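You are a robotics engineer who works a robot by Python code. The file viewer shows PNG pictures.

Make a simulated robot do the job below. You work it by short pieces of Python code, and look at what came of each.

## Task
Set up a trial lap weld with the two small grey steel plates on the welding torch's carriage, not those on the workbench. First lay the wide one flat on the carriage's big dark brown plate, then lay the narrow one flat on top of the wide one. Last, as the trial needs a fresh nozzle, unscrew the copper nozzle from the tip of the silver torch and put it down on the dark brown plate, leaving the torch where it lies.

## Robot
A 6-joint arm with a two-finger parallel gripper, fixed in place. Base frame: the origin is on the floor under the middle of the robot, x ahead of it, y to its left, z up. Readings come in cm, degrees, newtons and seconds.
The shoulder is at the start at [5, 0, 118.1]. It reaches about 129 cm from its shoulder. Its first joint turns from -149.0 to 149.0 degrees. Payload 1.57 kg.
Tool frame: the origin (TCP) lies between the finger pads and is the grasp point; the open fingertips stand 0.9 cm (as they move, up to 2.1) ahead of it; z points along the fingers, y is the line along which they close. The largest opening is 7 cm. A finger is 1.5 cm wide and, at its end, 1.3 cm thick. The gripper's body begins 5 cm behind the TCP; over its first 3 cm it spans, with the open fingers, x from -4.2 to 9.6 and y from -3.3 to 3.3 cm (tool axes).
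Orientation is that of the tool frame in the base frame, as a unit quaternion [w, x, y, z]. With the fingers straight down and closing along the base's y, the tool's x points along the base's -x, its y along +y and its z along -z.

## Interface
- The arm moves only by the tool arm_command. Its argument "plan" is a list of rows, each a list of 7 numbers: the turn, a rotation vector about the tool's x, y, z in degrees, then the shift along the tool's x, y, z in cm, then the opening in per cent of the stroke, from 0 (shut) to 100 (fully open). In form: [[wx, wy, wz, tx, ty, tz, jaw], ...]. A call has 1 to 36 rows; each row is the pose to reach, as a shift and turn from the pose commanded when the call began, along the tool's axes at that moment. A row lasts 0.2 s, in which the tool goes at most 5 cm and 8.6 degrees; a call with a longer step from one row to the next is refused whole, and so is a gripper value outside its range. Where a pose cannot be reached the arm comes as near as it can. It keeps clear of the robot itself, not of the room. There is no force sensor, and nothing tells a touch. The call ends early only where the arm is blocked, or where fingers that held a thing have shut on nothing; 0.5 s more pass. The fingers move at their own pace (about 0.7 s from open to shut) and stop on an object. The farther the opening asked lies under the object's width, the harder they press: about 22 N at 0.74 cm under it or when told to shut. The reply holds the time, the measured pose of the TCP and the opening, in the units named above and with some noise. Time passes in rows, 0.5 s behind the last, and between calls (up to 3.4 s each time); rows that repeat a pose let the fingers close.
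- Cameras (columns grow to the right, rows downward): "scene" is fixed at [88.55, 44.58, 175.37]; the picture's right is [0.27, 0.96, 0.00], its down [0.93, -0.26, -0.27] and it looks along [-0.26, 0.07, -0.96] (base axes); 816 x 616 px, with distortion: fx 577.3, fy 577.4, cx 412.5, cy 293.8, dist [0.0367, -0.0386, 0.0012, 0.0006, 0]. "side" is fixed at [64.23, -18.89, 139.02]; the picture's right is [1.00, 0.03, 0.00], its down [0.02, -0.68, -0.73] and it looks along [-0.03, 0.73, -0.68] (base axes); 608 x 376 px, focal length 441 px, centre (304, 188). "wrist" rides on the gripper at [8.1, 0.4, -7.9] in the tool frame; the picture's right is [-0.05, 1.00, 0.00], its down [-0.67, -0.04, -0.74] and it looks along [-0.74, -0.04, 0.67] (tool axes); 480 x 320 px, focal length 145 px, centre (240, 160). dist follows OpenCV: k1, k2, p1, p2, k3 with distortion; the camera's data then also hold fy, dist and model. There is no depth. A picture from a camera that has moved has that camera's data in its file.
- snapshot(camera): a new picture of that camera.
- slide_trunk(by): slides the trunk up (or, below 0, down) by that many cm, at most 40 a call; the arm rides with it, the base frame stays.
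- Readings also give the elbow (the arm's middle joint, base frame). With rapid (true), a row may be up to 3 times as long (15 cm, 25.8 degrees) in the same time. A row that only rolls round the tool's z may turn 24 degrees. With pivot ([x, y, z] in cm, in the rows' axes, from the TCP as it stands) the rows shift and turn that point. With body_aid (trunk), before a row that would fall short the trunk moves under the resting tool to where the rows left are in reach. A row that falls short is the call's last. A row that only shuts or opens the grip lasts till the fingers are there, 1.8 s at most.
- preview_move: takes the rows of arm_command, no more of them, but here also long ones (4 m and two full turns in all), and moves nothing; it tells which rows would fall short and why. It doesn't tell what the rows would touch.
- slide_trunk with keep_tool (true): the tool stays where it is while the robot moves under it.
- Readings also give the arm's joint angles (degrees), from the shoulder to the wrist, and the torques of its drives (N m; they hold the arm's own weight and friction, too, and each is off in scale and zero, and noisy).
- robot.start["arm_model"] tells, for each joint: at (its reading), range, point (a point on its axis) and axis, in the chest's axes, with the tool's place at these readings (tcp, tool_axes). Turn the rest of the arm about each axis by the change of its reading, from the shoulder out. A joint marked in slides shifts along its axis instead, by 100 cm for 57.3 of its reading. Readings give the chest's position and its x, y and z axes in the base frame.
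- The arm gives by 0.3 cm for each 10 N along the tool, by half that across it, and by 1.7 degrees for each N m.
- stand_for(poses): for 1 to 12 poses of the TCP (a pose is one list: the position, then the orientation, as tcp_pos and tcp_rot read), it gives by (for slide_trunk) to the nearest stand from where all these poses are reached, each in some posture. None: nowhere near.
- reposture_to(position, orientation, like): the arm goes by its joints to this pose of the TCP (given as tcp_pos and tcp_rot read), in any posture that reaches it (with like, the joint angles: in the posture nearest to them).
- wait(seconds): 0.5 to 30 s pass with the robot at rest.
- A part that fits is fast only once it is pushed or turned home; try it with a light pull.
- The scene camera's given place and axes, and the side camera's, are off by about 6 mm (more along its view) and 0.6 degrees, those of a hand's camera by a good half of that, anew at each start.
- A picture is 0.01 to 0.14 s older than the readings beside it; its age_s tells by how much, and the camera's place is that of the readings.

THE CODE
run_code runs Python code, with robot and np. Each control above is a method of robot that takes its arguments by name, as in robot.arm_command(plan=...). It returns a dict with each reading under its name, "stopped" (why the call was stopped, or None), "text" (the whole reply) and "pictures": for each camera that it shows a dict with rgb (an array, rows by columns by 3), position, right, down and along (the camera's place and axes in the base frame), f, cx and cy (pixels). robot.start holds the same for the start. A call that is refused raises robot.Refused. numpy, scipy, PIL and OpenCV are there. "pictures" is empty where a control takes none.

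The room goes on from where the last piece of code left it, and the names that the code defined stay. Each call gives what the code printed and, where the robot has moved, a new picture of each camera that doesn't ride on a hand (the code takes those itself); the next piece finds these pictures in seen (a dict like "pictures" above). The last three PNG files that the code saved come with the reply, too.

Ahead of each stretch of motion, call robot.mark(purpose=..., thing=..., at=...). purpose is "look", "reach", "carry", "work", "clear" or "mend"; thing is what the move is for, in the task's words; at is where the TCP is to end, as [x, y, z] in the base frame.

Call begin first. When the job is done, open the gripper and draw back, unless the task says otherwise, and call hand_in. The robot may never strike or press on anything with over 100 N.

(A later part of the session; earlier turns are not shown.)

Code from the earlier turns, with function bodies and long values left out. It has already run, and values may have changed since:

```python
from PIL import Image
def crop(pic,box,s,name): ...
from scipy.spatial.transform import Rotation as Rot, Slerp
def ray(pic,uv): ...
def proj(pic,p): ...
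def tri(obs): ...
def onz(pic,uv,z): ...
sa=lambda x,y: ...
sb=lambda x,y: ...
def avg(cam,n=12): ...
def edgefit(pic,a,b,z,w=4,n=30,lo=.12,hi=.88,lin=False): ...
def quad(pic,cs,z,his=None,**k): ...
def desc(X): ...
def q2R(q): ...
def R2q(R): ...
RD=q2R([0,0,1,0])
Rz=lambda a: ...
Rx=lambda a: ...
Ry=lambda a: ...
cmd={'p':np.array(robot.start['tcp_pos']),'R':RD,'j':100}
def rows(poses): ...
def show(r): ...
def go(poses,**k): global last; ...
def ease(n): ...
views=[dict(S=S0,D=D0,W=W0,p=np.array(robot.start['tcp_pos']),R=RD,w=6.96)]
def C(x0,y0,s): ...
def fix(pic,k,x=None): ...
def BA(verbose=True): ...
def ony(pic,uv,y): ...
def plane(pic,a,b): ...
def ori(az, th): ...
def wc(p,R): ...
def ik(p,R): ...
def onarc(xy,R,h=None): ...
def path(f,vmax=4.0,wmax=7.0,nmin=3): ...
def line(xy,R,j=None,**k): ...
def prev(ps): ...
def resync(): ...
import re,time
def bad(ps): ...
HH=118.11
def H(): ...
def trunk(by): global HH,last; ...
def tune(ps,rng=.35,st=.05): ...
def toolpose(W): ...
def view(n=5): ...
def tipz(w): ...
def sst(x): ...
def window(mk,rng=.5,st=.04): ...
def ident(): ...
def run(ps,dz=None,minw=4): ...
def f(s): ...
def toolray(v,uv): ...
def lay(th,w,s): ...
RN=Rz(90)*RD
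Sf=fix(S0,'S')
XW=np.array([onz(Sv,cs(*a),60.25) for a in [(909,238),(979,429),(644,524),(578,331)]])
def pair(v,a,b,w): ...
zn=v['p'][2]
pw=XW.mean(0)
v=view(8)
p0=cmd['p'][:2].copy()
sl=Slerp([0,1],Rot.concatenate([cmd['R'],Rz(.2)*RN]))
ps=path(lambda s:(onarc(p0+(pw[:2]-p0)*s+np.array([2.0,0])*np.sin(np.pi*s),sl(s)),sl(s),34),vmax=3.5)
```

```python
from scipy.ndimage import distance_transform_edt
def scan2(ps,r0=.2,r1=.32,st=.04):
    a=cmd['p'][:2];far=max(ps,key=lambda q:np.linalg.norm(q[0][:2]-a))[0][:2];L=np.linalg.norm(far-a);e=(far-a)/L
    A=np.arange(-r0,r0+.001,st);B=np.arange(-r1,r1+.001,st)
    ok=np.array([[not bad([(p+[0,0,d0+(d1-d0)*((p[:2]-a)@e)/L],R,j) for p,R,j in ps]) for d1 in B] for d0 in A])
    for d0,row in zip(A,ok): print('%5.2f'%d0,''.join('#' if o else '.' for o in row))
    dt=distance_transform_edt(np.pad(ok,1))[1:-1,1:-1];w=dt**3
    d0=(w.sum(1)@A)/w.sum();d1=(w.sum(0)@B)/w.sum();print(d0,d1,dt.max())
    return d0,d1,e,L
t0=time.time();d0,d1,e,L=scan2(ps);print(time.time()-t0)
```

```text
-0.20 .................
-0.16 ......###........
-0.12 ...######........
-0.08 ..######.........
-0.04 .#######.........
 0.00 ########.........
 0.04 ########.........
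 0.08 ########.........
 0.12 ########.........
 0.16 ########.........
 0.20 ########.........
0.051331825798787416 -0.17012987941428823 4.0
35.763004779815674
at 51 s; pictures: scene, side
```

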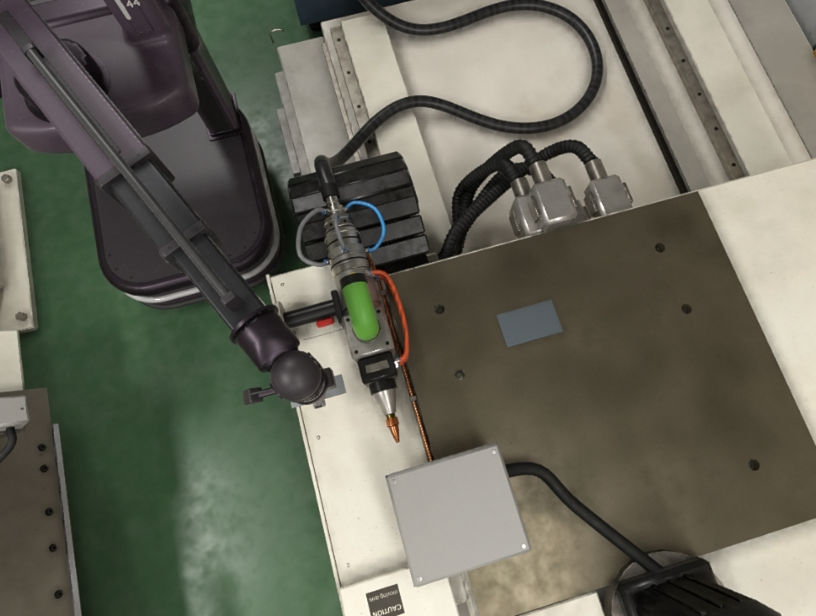

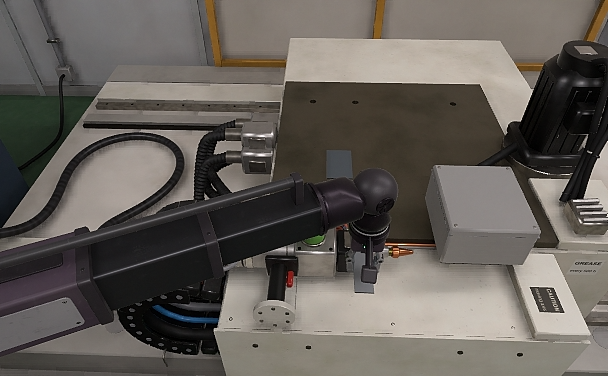

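```python
def run2(ps,sc=None):
    d0,d1,e,L=scan2(ps) if sc is None else sc;a=cmd['p'][:2].copy()
    r=go([(p+[0,0,d0+(d1-d0)*((p[:2]-a)@e)/L],R,j) for p,R,j in ps]);cmd['p']=np.array(ps[-1][0])
    if 'out of reach' in r['text'] or r['stopped']: print(r['text']);resync();raise Exception('short')
    return r
r=run2(ps,(d0,d1,e,L))
v=view();crop(v['W'],(170,10,320,210),6,'a.png')
r=trunk(63.0-v['p'][2])
v=view(8);crop(v['W'],(150,10,340,210),6,'b.png');crop(v['D'],(300,110,380,200),10,'c.png')
```

```text
t 55.3 stop None p [69.94, 74.91, 72.79] q [0.0, -0.706, 0.709, 0.001] w 3.52 
  J [-49.1, 0.0, 14.6, 14.7, 0.1, -89.9, -40.8] T [0.65, -0.03, -0.28, -0.16, -0.07, 0.06, 0.02] chest [-0.13, 0.04, 91.46] 
  dp [ 0.03 -0.    0.14] dR [ 0.08  0.08 -0.44]
view 18 [69.79 74.87 72.88] dp [-0.12 -0.04  0.06] dR [ 0.14  0.04 -0.3 ] H 91.49 91.43
t 57.0 stop None p [69.97, 74.89, 62.95] q [0.0, -0.706, 0.709, 0.001] w 3.52 
  J [-49.0, 0.0, 14.6, 14.7, 0.1, -89.9, -40.8] T [0.54, -0.03, -0.14, -0.08, -0.03, 0.06, -0.05] chest [0.05, 0.01, 81.65] 
  dp [ 0.06 -0.02  0.01] dR [ 0.08  0.08 -0.44]
view 19 [69.79 75.02 63.08] dp [-0.11  0.11  0.14] dR [ 0.19  0.09 -0.38] H 81.69 81.55
at 57 s; pictures: scene, side, a.png, b.png, c.png
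```

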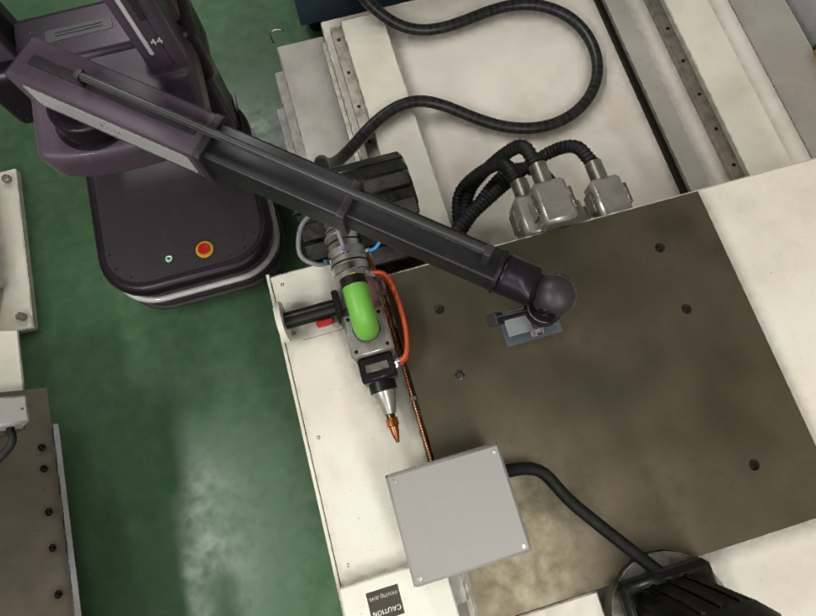

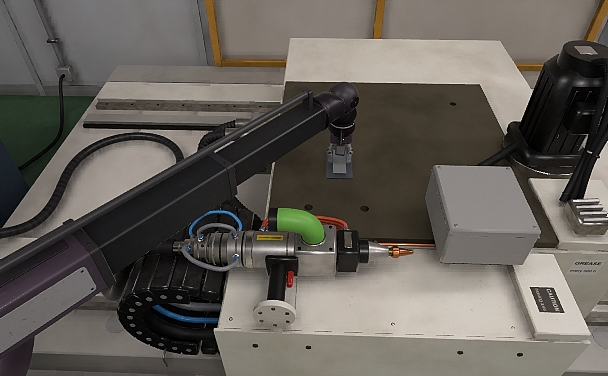

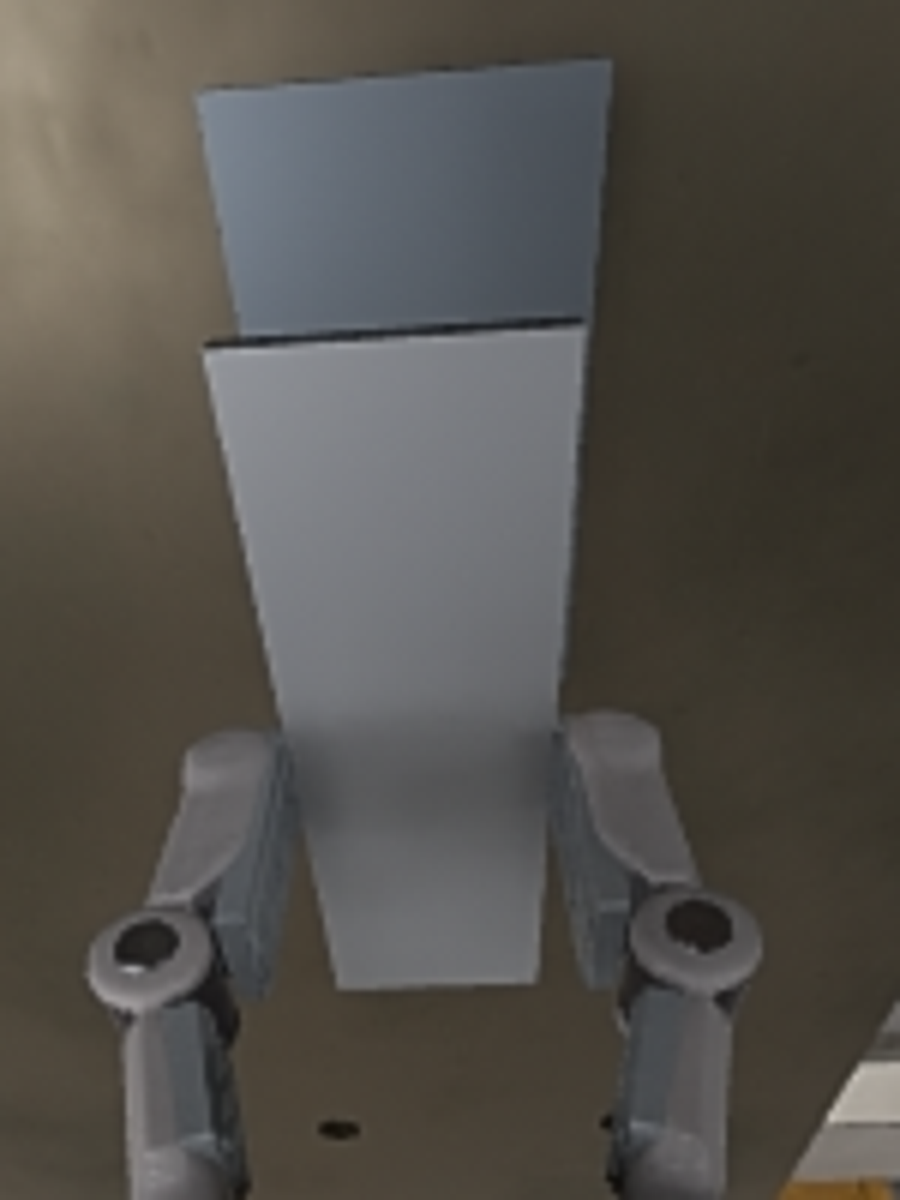

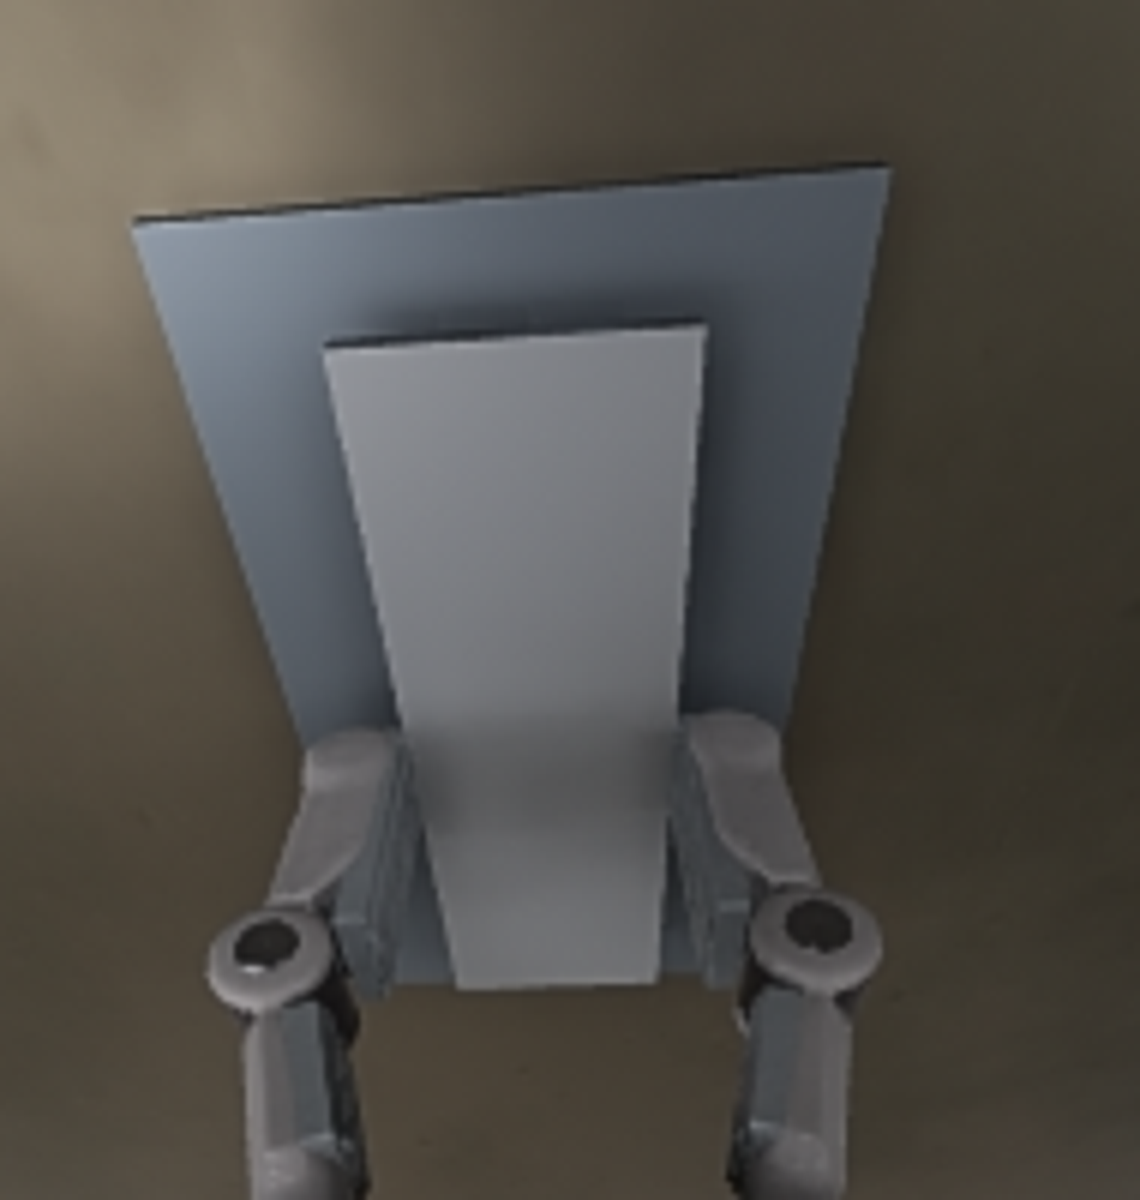

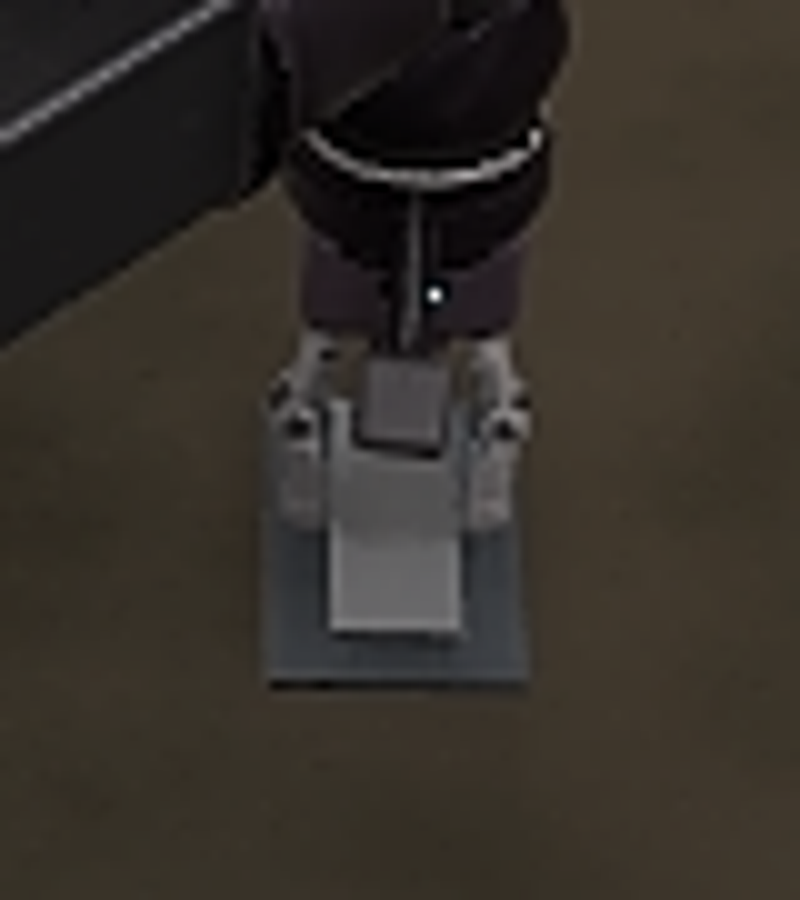

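```python
c7=C(150,10,6)
a=pair(v,c7(132,227),c7(891,169),7.0);b=pair(v,c7(324,351),c7(707,326),3.5);print(a,b)
gap=(a[0][2]+a[1][2])/2-((b[0][2]+b[1][2])/2+.3);gap2=v['p'][2]-(zn-58.14+.3)-60.25;print(gap,gap2)
g=min(max((gap+gap2)/2,.6),1.0)
r=trunk(-g)
v=view();crop(v['W'],(150,10,340,210),6,'a.png')
```

```text
(array([ 5.89, -3.53,  2.84]), array([5.94, 3.47, 2.85])) (array([ 5.07, -1.74,  1.8 ]), array([5.09, 1.76, 1.8 ]))
0.7430435005391205 0.7591900233419224
t 57.6 stop None p [70.03, 74.86, 62.17] q [0.0, -0.706, 0.709, 0.001] w 3.52 
  J [-49.0, 0.0, 14.6, 14.7, 0.1, -89.9, -40.8] T [0.21, -0.03, -0.55, -0.48, 0.13, 0.02, -0.05] chest [0.05, -0.08, 80.87] 
  dp [ 0.12 -0.05 -0.02] dR [ 0.08  0.08 -0.44]
view 20 [69.9  74.87 62.18] dp [-0.   -0.05 -0.01] dR [ 0.12  0.08 -0.37] H 80.79 80.8
at 58 s; pictures: scene, side, a.png
```

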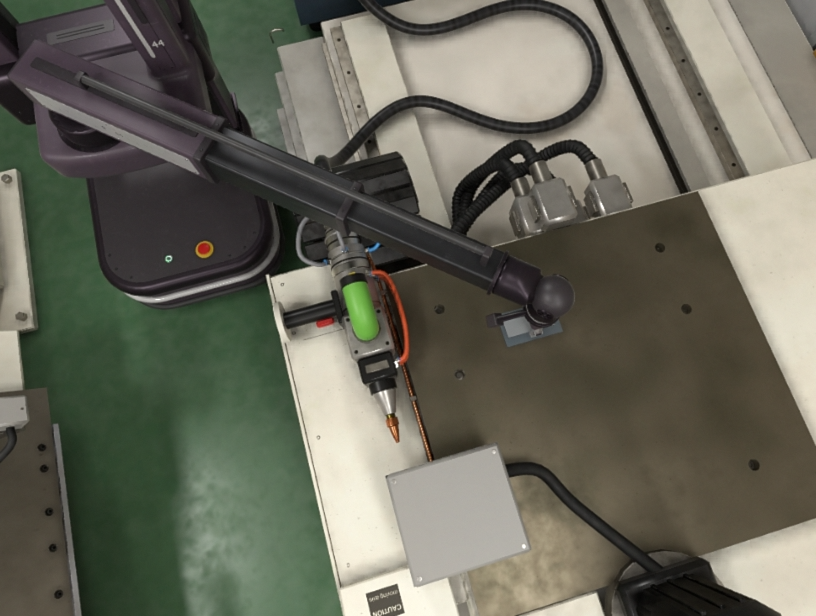

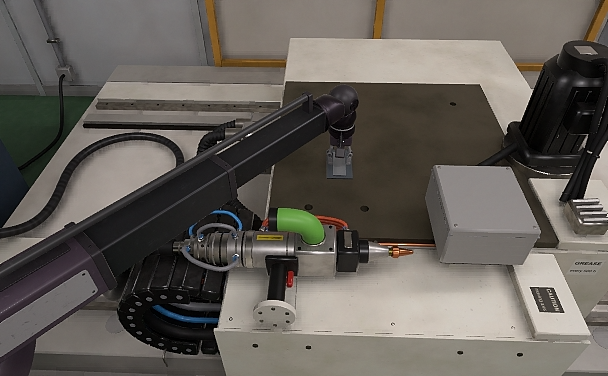

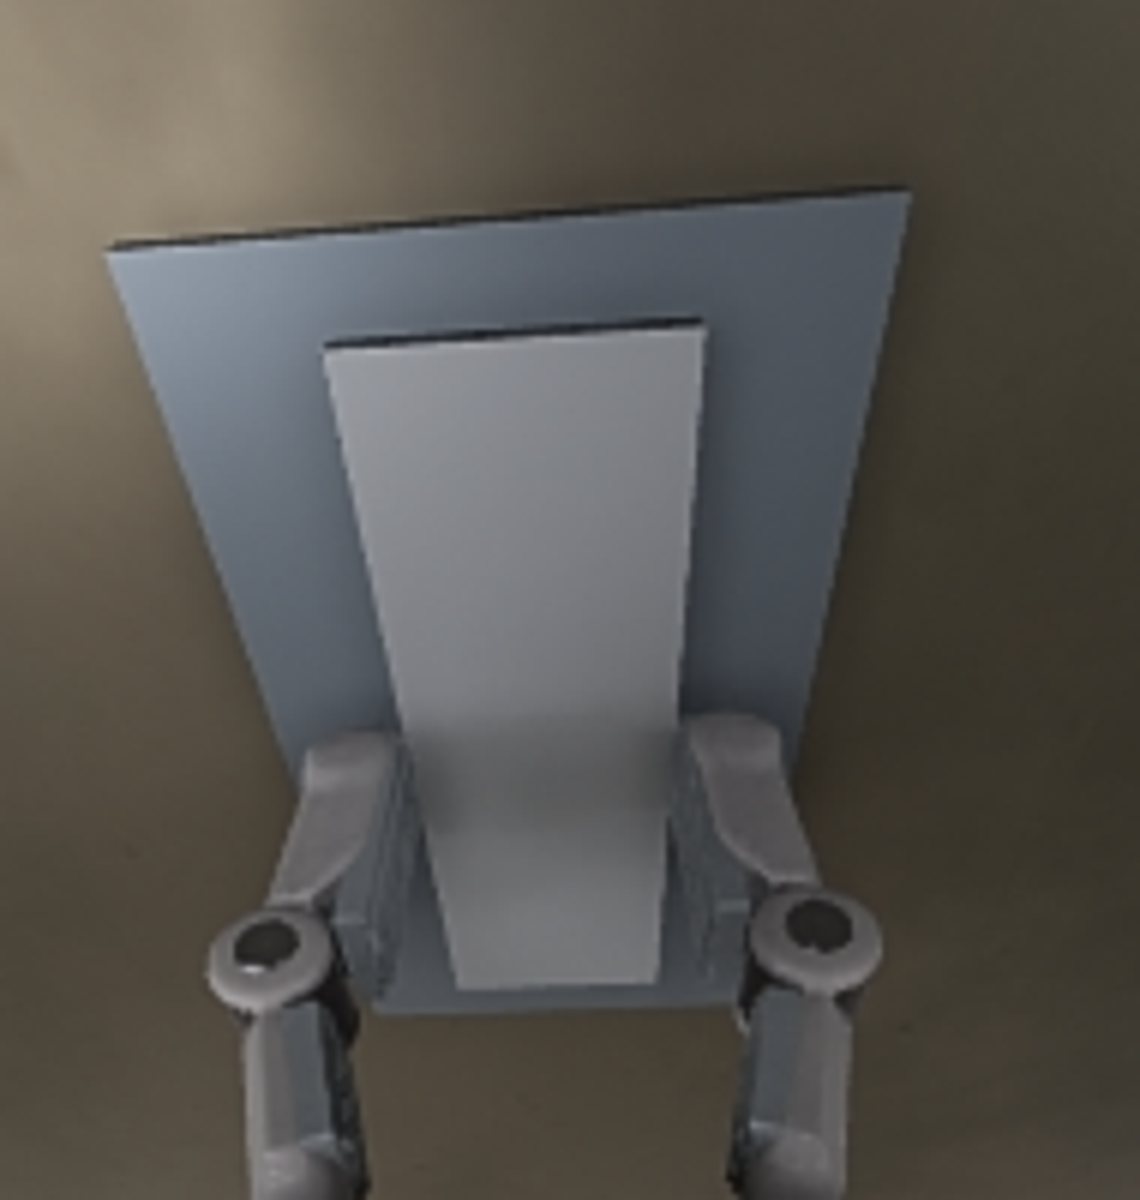

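```python
robot.mark(purpose='clear',thing='narrow grey steel plate',at=[69.9,74.9,68.2])
r=go([(cmd['p'].copy(),cmd['R'],68)])
r=trunk(6.)
v=view(10)
crop(v['S'],(335,330,425,450),9,'a.png');crop(v['D'],(260,195,430,290),8,'b.png')
ims=[Image.fromarray(views[i]['W']['rgb']).crop(b).resize((640,480),Image.BICUBIC) for i,b in [(13,(0,255,80,315)),(15,(130,200,210,260)),(7,(150,0,230,60)),(3,(160,0,240,60))]]
im=Image.new('RGB',(1280,960))
for i,a in enumerate(ims): im.paste(a,(640*(i%2),480*(i//2)))
im.save('c.png')
RF=Rz(180)*RD;AL=32.7
def cone(phi,al=None):
    b=np.degrees(np.arccos(np.cos(np.radians(al or AL))/np.cos(np.radians(phi))));return Rx(phi)*Ry(-b)*RF
for phi in (-30,-15,0,15,30):
    R=cone(phi);p=np.array([81.6,42.6,62.4])-R.apply([0,0,1.]);print(phi,ik(p,R),wc(p,R),p+R.apply([9.6,.4,-7.9]))
```

```text
t 58.4 stop None p [69.96, 74.9, 62.2] q [0.0, -0.706, 0.709, 0.001] w 4.77 
  J [-49.0, 0.0, 14.6, 14.7, 0.1, -89.9, -40.8] T [-0.15, -0.03, 0.07, 0.11, -0.03, 0.01, -0.01] chest [0.05, 0.07, 80.65] 
  dp [ 0.05 -0.01  0.01] dR [ 0.08  0.08 -0.44]
t 59.5 stop None p [69.9, 74.78, 68.35] q [0.0, -0.706, 0.709, 0.001] w 4.77 
  J [-49.0, 0.0, 14.6, 14.7, 0.1, -89.9, -40.8] T [-0.44, -0.03, -0.07, -0.09, 0.03, -0.01, 0.02] chest [-0.0, 0.04, 86.88] 
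  dp [-0.01 -0.13  0.16] dR [ 0.08  0.08 -0.44]
view 21 [69.78 74.87 68.29] dp [-0.12 -0.05  0.1 ] dR [ 0.2  -0.01 -0.3 ] H 86.9 86.8
-30 [ -35.94   88.89  -32.3   -95.39 -149.3    78.9 ] [76.97 52.13 78.9 ] [88.83 47.71 72.05]
-15 [ -35.1    81.86  -29.02  -74.22 -144.75   78.9 ] [71.97 47.02 78.9 ] [85.59 45.44 74.55]
0 [ -32.87   78.59  -19.21  -63.02 -142.48   78.9 ] [71.01 42.6  78.9 ] [84.87 42.2  75.08]
15 [ -29.72   77.12   -3.23  -57.44 -145.38   78.9 ] [71.97 38.18 78.9 ] [85.59 38.99 74.34]
30 [ -24.71   79.22   22.15  -65.31 -156.51   78.9 ] [76.97 33.07 78.9 ] [88.83 36.8  71.65]
at 59 s; pictures: scene, side, a.png, b.png, c.png
```

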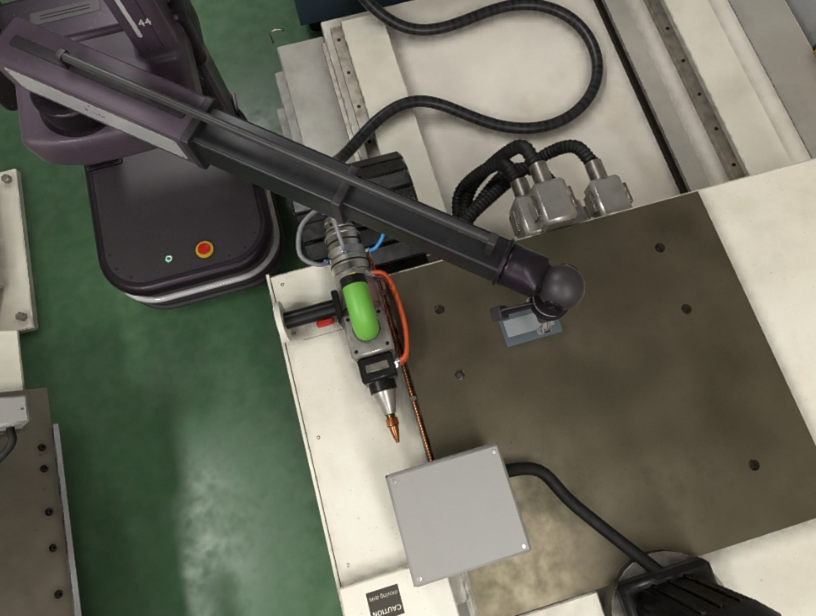

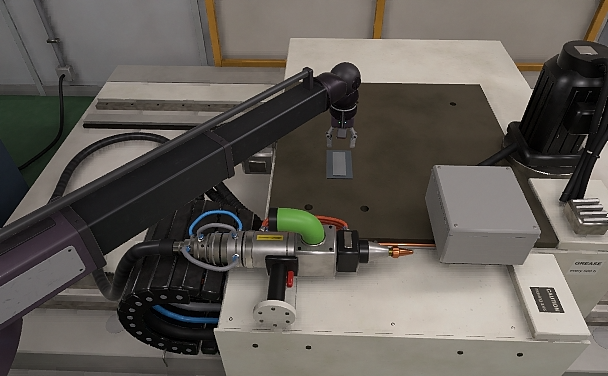

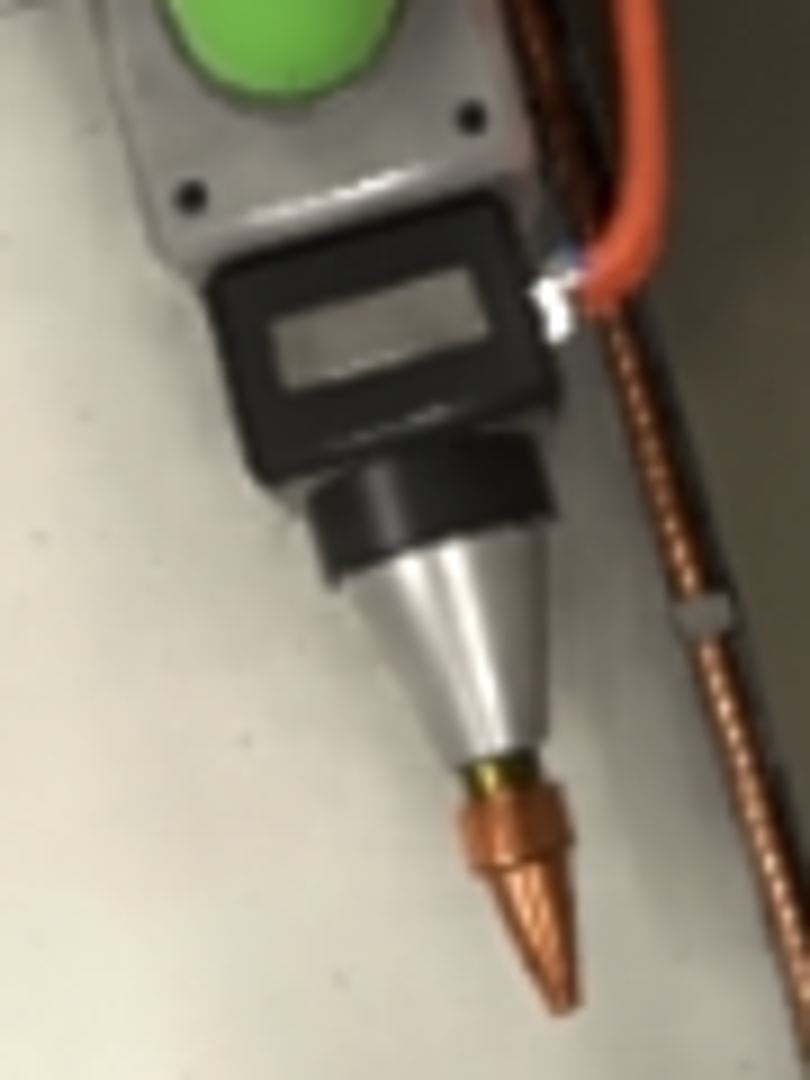

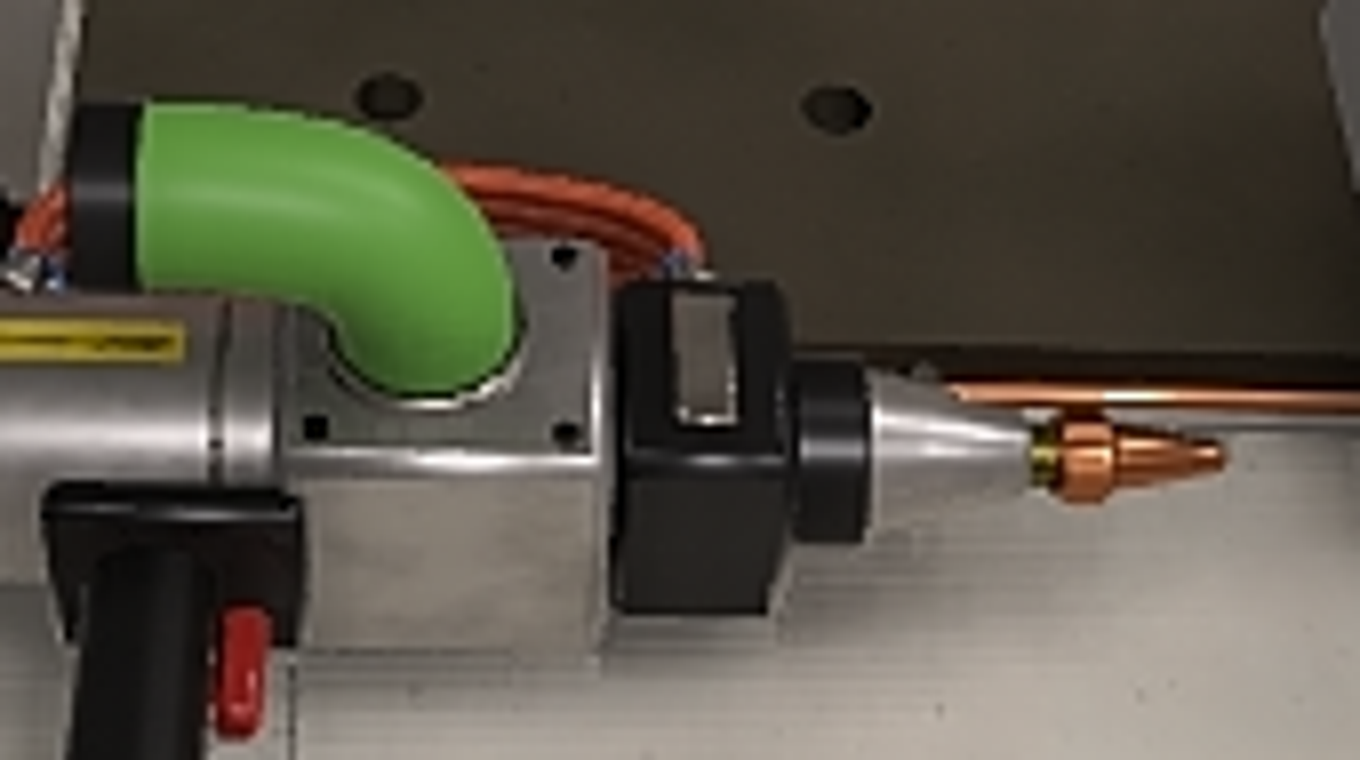

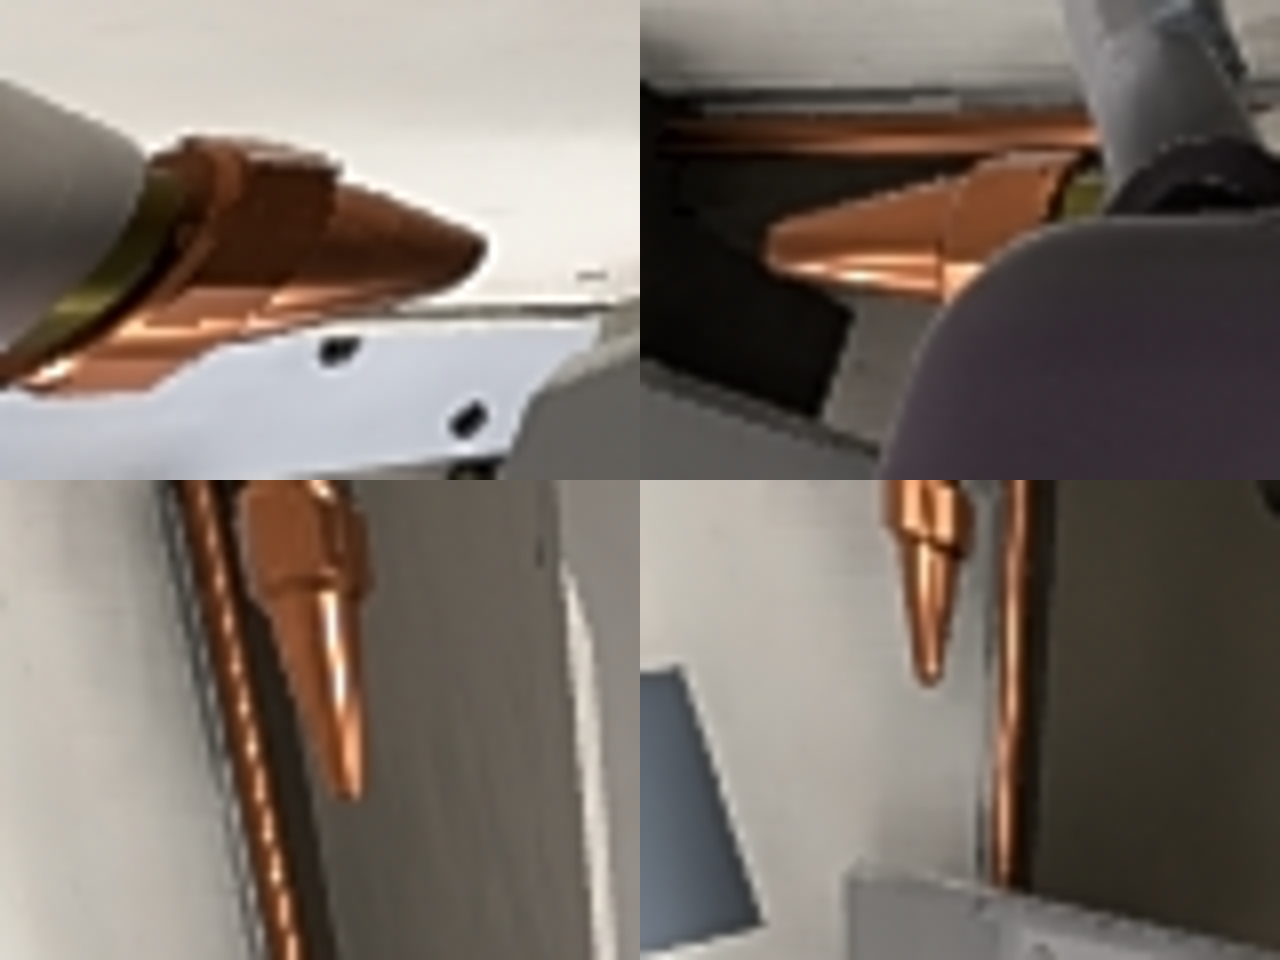

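```python
Sv=fix(v['S'],'S');Dv=fix(v['D'],'D');cs9=C(335,330,9);cd8=C(260,195,8);vref=v
for k,a,b in [('tip',(563,1012),(1227,457)),('collar',(517,826),(1086,456)),('brass',(502,772),(1043,454)),('ring',(432,515),(828,451))]:
    print(k,*tri([(Sv,cs9(*a)),(Dv,cd8(*b))]))
for k,uv in dict(c0=(1058,456),c1=(1115,456),ctop=(1086,409),cbot=(1086,504),g_top=(150,102),g_bot=(150,288),gx=(515,300),gx0=(340,330),gend=(75,190),g45=(440,165)).items(): print(k,ony(Dv,cd8(*uv),42.6))
print('black',tri([(Sv,cs9(255,485)),(Dv,cd8(785,458))]),tri([(Sv,cs9(552,395)),(Dv,cd8(778,283))]))
print('box',[onz(Sf,C(240,130,2.5)(*uv),73.9) for uv in [(367,872),(645,792)]])
def sdbox(P,lo,hi): 
    q=np.maximum(np.array(lo)-P,P-np.array(hi));return np.linalg.norm(np.maximum(q,0),axis=-1)+np.minimum(q.max(-1),0)
gax=np.array([[x,42.5,72.1] for x in np.linspace(56.5,58.7,4)]+[[58.7+5.3*np.sin(a),42.5,66.8+5.3*np.cos(a)] for a in np.linspace(0,np.pi/2,12)])
OB={'green':lambda P:np.linalg.norm(P[:,None]-gax,axis=2).min(1)-2.4,'black':lambda P:sdbox(P,[68.6,39,58.5],[73.2,46.2,66.3]),'block':lambda P:sdbox(P,[60,38.4,58],[68.4,46.7,66.8]),
 'box':lambda P:sdbox(P,[90.8,39.4,62.5],[108,59.3,74]),'hose':lambda P:sdbox(P,[53,46,60],[72,51,66]),'brown':lambda P:sdbox(P,[51,46.8,50],[120,120,60]),'top':lambda P:sdbox(P,[51,24.7,50],[120,48,57.9])}
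def boxpts(lo,hi,n=6): return np.array(np.meshgrid(*[np.linspace(a,b,n) for a,b in zip(lo,hi)])).reshape(3,-1).T
an=np.linspace(0,2*np.pi,24,endpoint=False)
def handpts(w):
    cyl=np.array([[r*np.cos(a),r*np.sin(a),z] for z,r in [(-8,3.5),(-9.5,3.6),(-11,3.6),(-13,3.6),(-16,3.5),(-18.6,3.6)] for a in an])
    return {'body':np.r_[boxpts([-2.2,-3.3,-8],[2.2,3.3,-5]),boxpts([-4.2,-1.8,-10.5],[-2,1.8,-5]),cyl],'cam':np.r_[boxpts([7.2,-.9,-10.3],[10.7,1.7,-6.9]),boxpts([3,-.4,-11],[8,1.2,-8.5])],
      'fing':np.r_[boxpts([-.75,w/2,-1],[.75,w/2+1.3,2]),boxpts([-.75,-w/2-1.3,-1],[.75,-w/2,2]),boxpts([-.9,w/2,-5],[.9,w/2+2,-1]),boxpts([-.9,-w/2-2,-5],[.9,-w/2,-1])]}
def clear(p,R,w):
    parts={k:p+R.apply(a) for k,a in handpts(w).items()}
    c0=wc(p,R);Ra=Rz(np.degrees(np.arctan2(c0[1],c0[0]-5)))
    parts['arm']=c0+Ra.apply(np.r_[[[x,r*np.cos(a),r*np.sin(a)] for x,r in [(0,3.6),(-3,3.4),(-6,3.4),(-9,3.5),(-10.5,4.1),(-11.5,4.1)] for a in an],boxpts([-34,-3.2,-3.1],[-11,3.2,-3],12)])
    return sorted([(round(float(f(a).min()),1),k,o) for k,a in parts.items() for o,f in OB.items()])[:4]
for al,phis in ((32.7,(-30,-25,-15,0,15,25,30)),(31,(-26,-15,0,15,26))):
  for phi in phis:
    R=cone(phi,al);print(al,phi,clear(np.array([81.6,42.6,62.4])-R.apply([0,0,1.]),R,3.8))
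```

```text
tip [85.46 42.6  62.62] [0.03 0.03]
collar [81.57 42.64 62.47] [0.11 0.11]
brass [80.4  42.63 62.52] [0.1 0.1]
ring [74.62 42.61 62.35] [0.01 0.01]
c0 [80.92 42.6  62.43]
c1 [82.46 42.6  62.5 ]
ctop [81.4  42.6  64.47]
cbot [81.96 42.6  60.36]
g_top [56.49 42.6  75.43]
g_bot [56.18 42.6  68.35]
gx [65.86 42.6  68.28]
gx0 [61.22 42.6  66.87]
gend [54.4 42.6 72.1]
g45 [63.82 42.6  73.41]
black (array([73.22, 39.32, 65.98]), array([0.22, 0.22])) (array([73.21, 45.8 , 65.6 ]), array([0.06, 0.06]))
box [array([90.96, 39.52, 73.9 ]), array([91.1 , 59.14, 73.9 ])]
32.7 -30 [(0.7, 'cam', 'box'), (1.3, 'arm', 'green'), (1.6, 'fing', 'brown'), (1.9, 'fing', 'top')]
32.7 -25 [(1.3, 'arm', 'green'), (1.6, 'fing', 'brown'), (1.8, 'body', 'black'), (2.1, 'fing', 'top')]
32.7 -15 [(0.9, 'body', 'black'), (1.3, 'arm', 'green'), (1.5, 'fing', 'brown'), (2.1, 'body', 'hose')]
32.7 0 [(0.9, 'body', 'black'), (1.5, 'fing', 'brown'), (2.5, 'body', 'hose'), (2.6, 'arm', 'green')]
32.7 15 [(0.9, 'body', 'black'), (2.2, 'fing', 'brown'), (2.5, 'fing', 'top'), (3.8, 'body', 'hose')]
32.7 25 [(1.8, 'body', 'black'), (2.1, 'fing', 'top'), (2.3, 'cam', 'box'), (2.7, 'fing', 'brown')]
32.7 30 [(1.3, 'cam', 'box'), (1.9, 'fing', 'top'), (2.7, 'body', 'black'), (3.0, 'fing', 'brown')]
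31 -26 [(1.4, 'cam', 'box'), (1.6, 'arm', 'green'), (1.6, 'fing', 'brown'), (2.0, 'fing', 'top')]
31 -15 [(1.2, 'body', 'black'), (1.5, 'fing', 'brown'), (1.7, 'arm', 'green'), (2.4, 'body', 'hose')]
31 0 [(1.1, 'body', 'black'), (1.5, 'fing', 'brown'), (2.7, 'body', 'hose'), (2.8, 'arm', 'green')]
31 15 [(1.2, 'body', 'black'), (2.2, 'fing', 'brown'), (2.5, 'fing', 'top'), (3.3, 'cam', 'box')]
31 26 [(1.5, 'cam', 'box'), (2.0, 'fing', 'top'), (2.3, 'body', 'black'), (2.8, 'fing', 'brown')]
at 59 s; pictures: none, as the robot has not moved
```

```python
AL=31.;PH0=-26.;GZ=1.0
NZ=np.array([81.65,42.62,62.45])
R=cone(PH0);pg=NZ-R.apply([0,0,GZ])
ps=line(pg,R,j=64,wmax=8)
print(min(clear(p,R_,4.8)[0] for p,R_,j in ps))
robot.mark(purpose='reach',thing='copper nozzle',at=[float(x) for x in pg])
sc=scan2(ps,r0=.24,r1=.4)
```

```text
(3.4, 'fing', 'hose')
-0.24 ....##########.......
-0.20 .#############.......
-0.16 .############........
-0.12 .############........
-0.08 .############........
-0.04 .############........
 0.00 .############........
 0.04 .###########.........
 0.08 .###########.........
 0.12 .###########.........
 0.16 .##########..........
 0.20 .########............
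 0.24 .....................
-0.025929225723343455 -0.1493269782353114 5.830951894845301
at 59 s; pictures: scene, side
```

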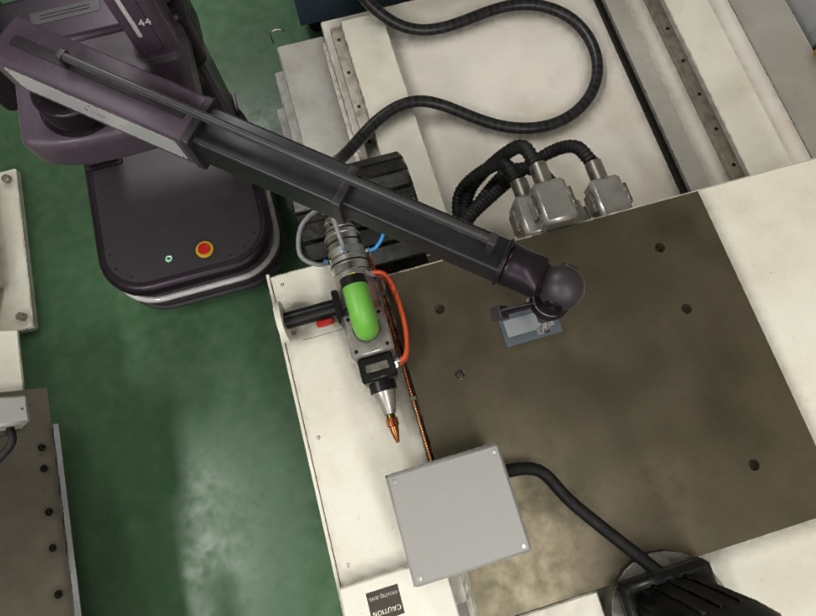

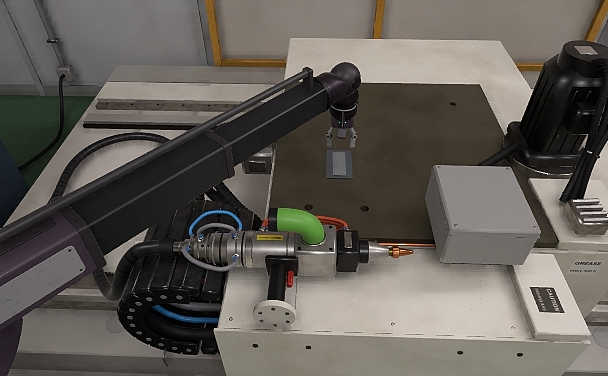

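```python
r=run2(ps,sc)
v=view(8);crop(v['W'],(0,0,480,320),3,'a.png');crop(v['S'],(320,280,520,480),5,'b.png');crop(v['D'],(260,120,480,290),6,'c.png')
```

```text
t 63.7 stop None p [81.39, 42.88, 70.78] q [0.22, 0.963, 0.033, 0.15] w 4.44 
  J [-35.6, 0.0, 11.1, 11.2, -30.8, -89.7, -148.2] T [-0.42, -0.03, 0.05, 0.1, -0.85, -0.04, 0.08] chest [-0.03, 0.04, 86.87] 
  dp [ 0.04 -0.16  0.08] dR [ 0.28 -0.21 -0.05]
view 22 [81.27 42.91 70.83] dp [-0.08 -0.12 -0.02] dR [ 0.21 -0.21 -0.07] H 86.79 86.8
at 64 s; pictures: scene, side, a.png, b.png, c.png
```

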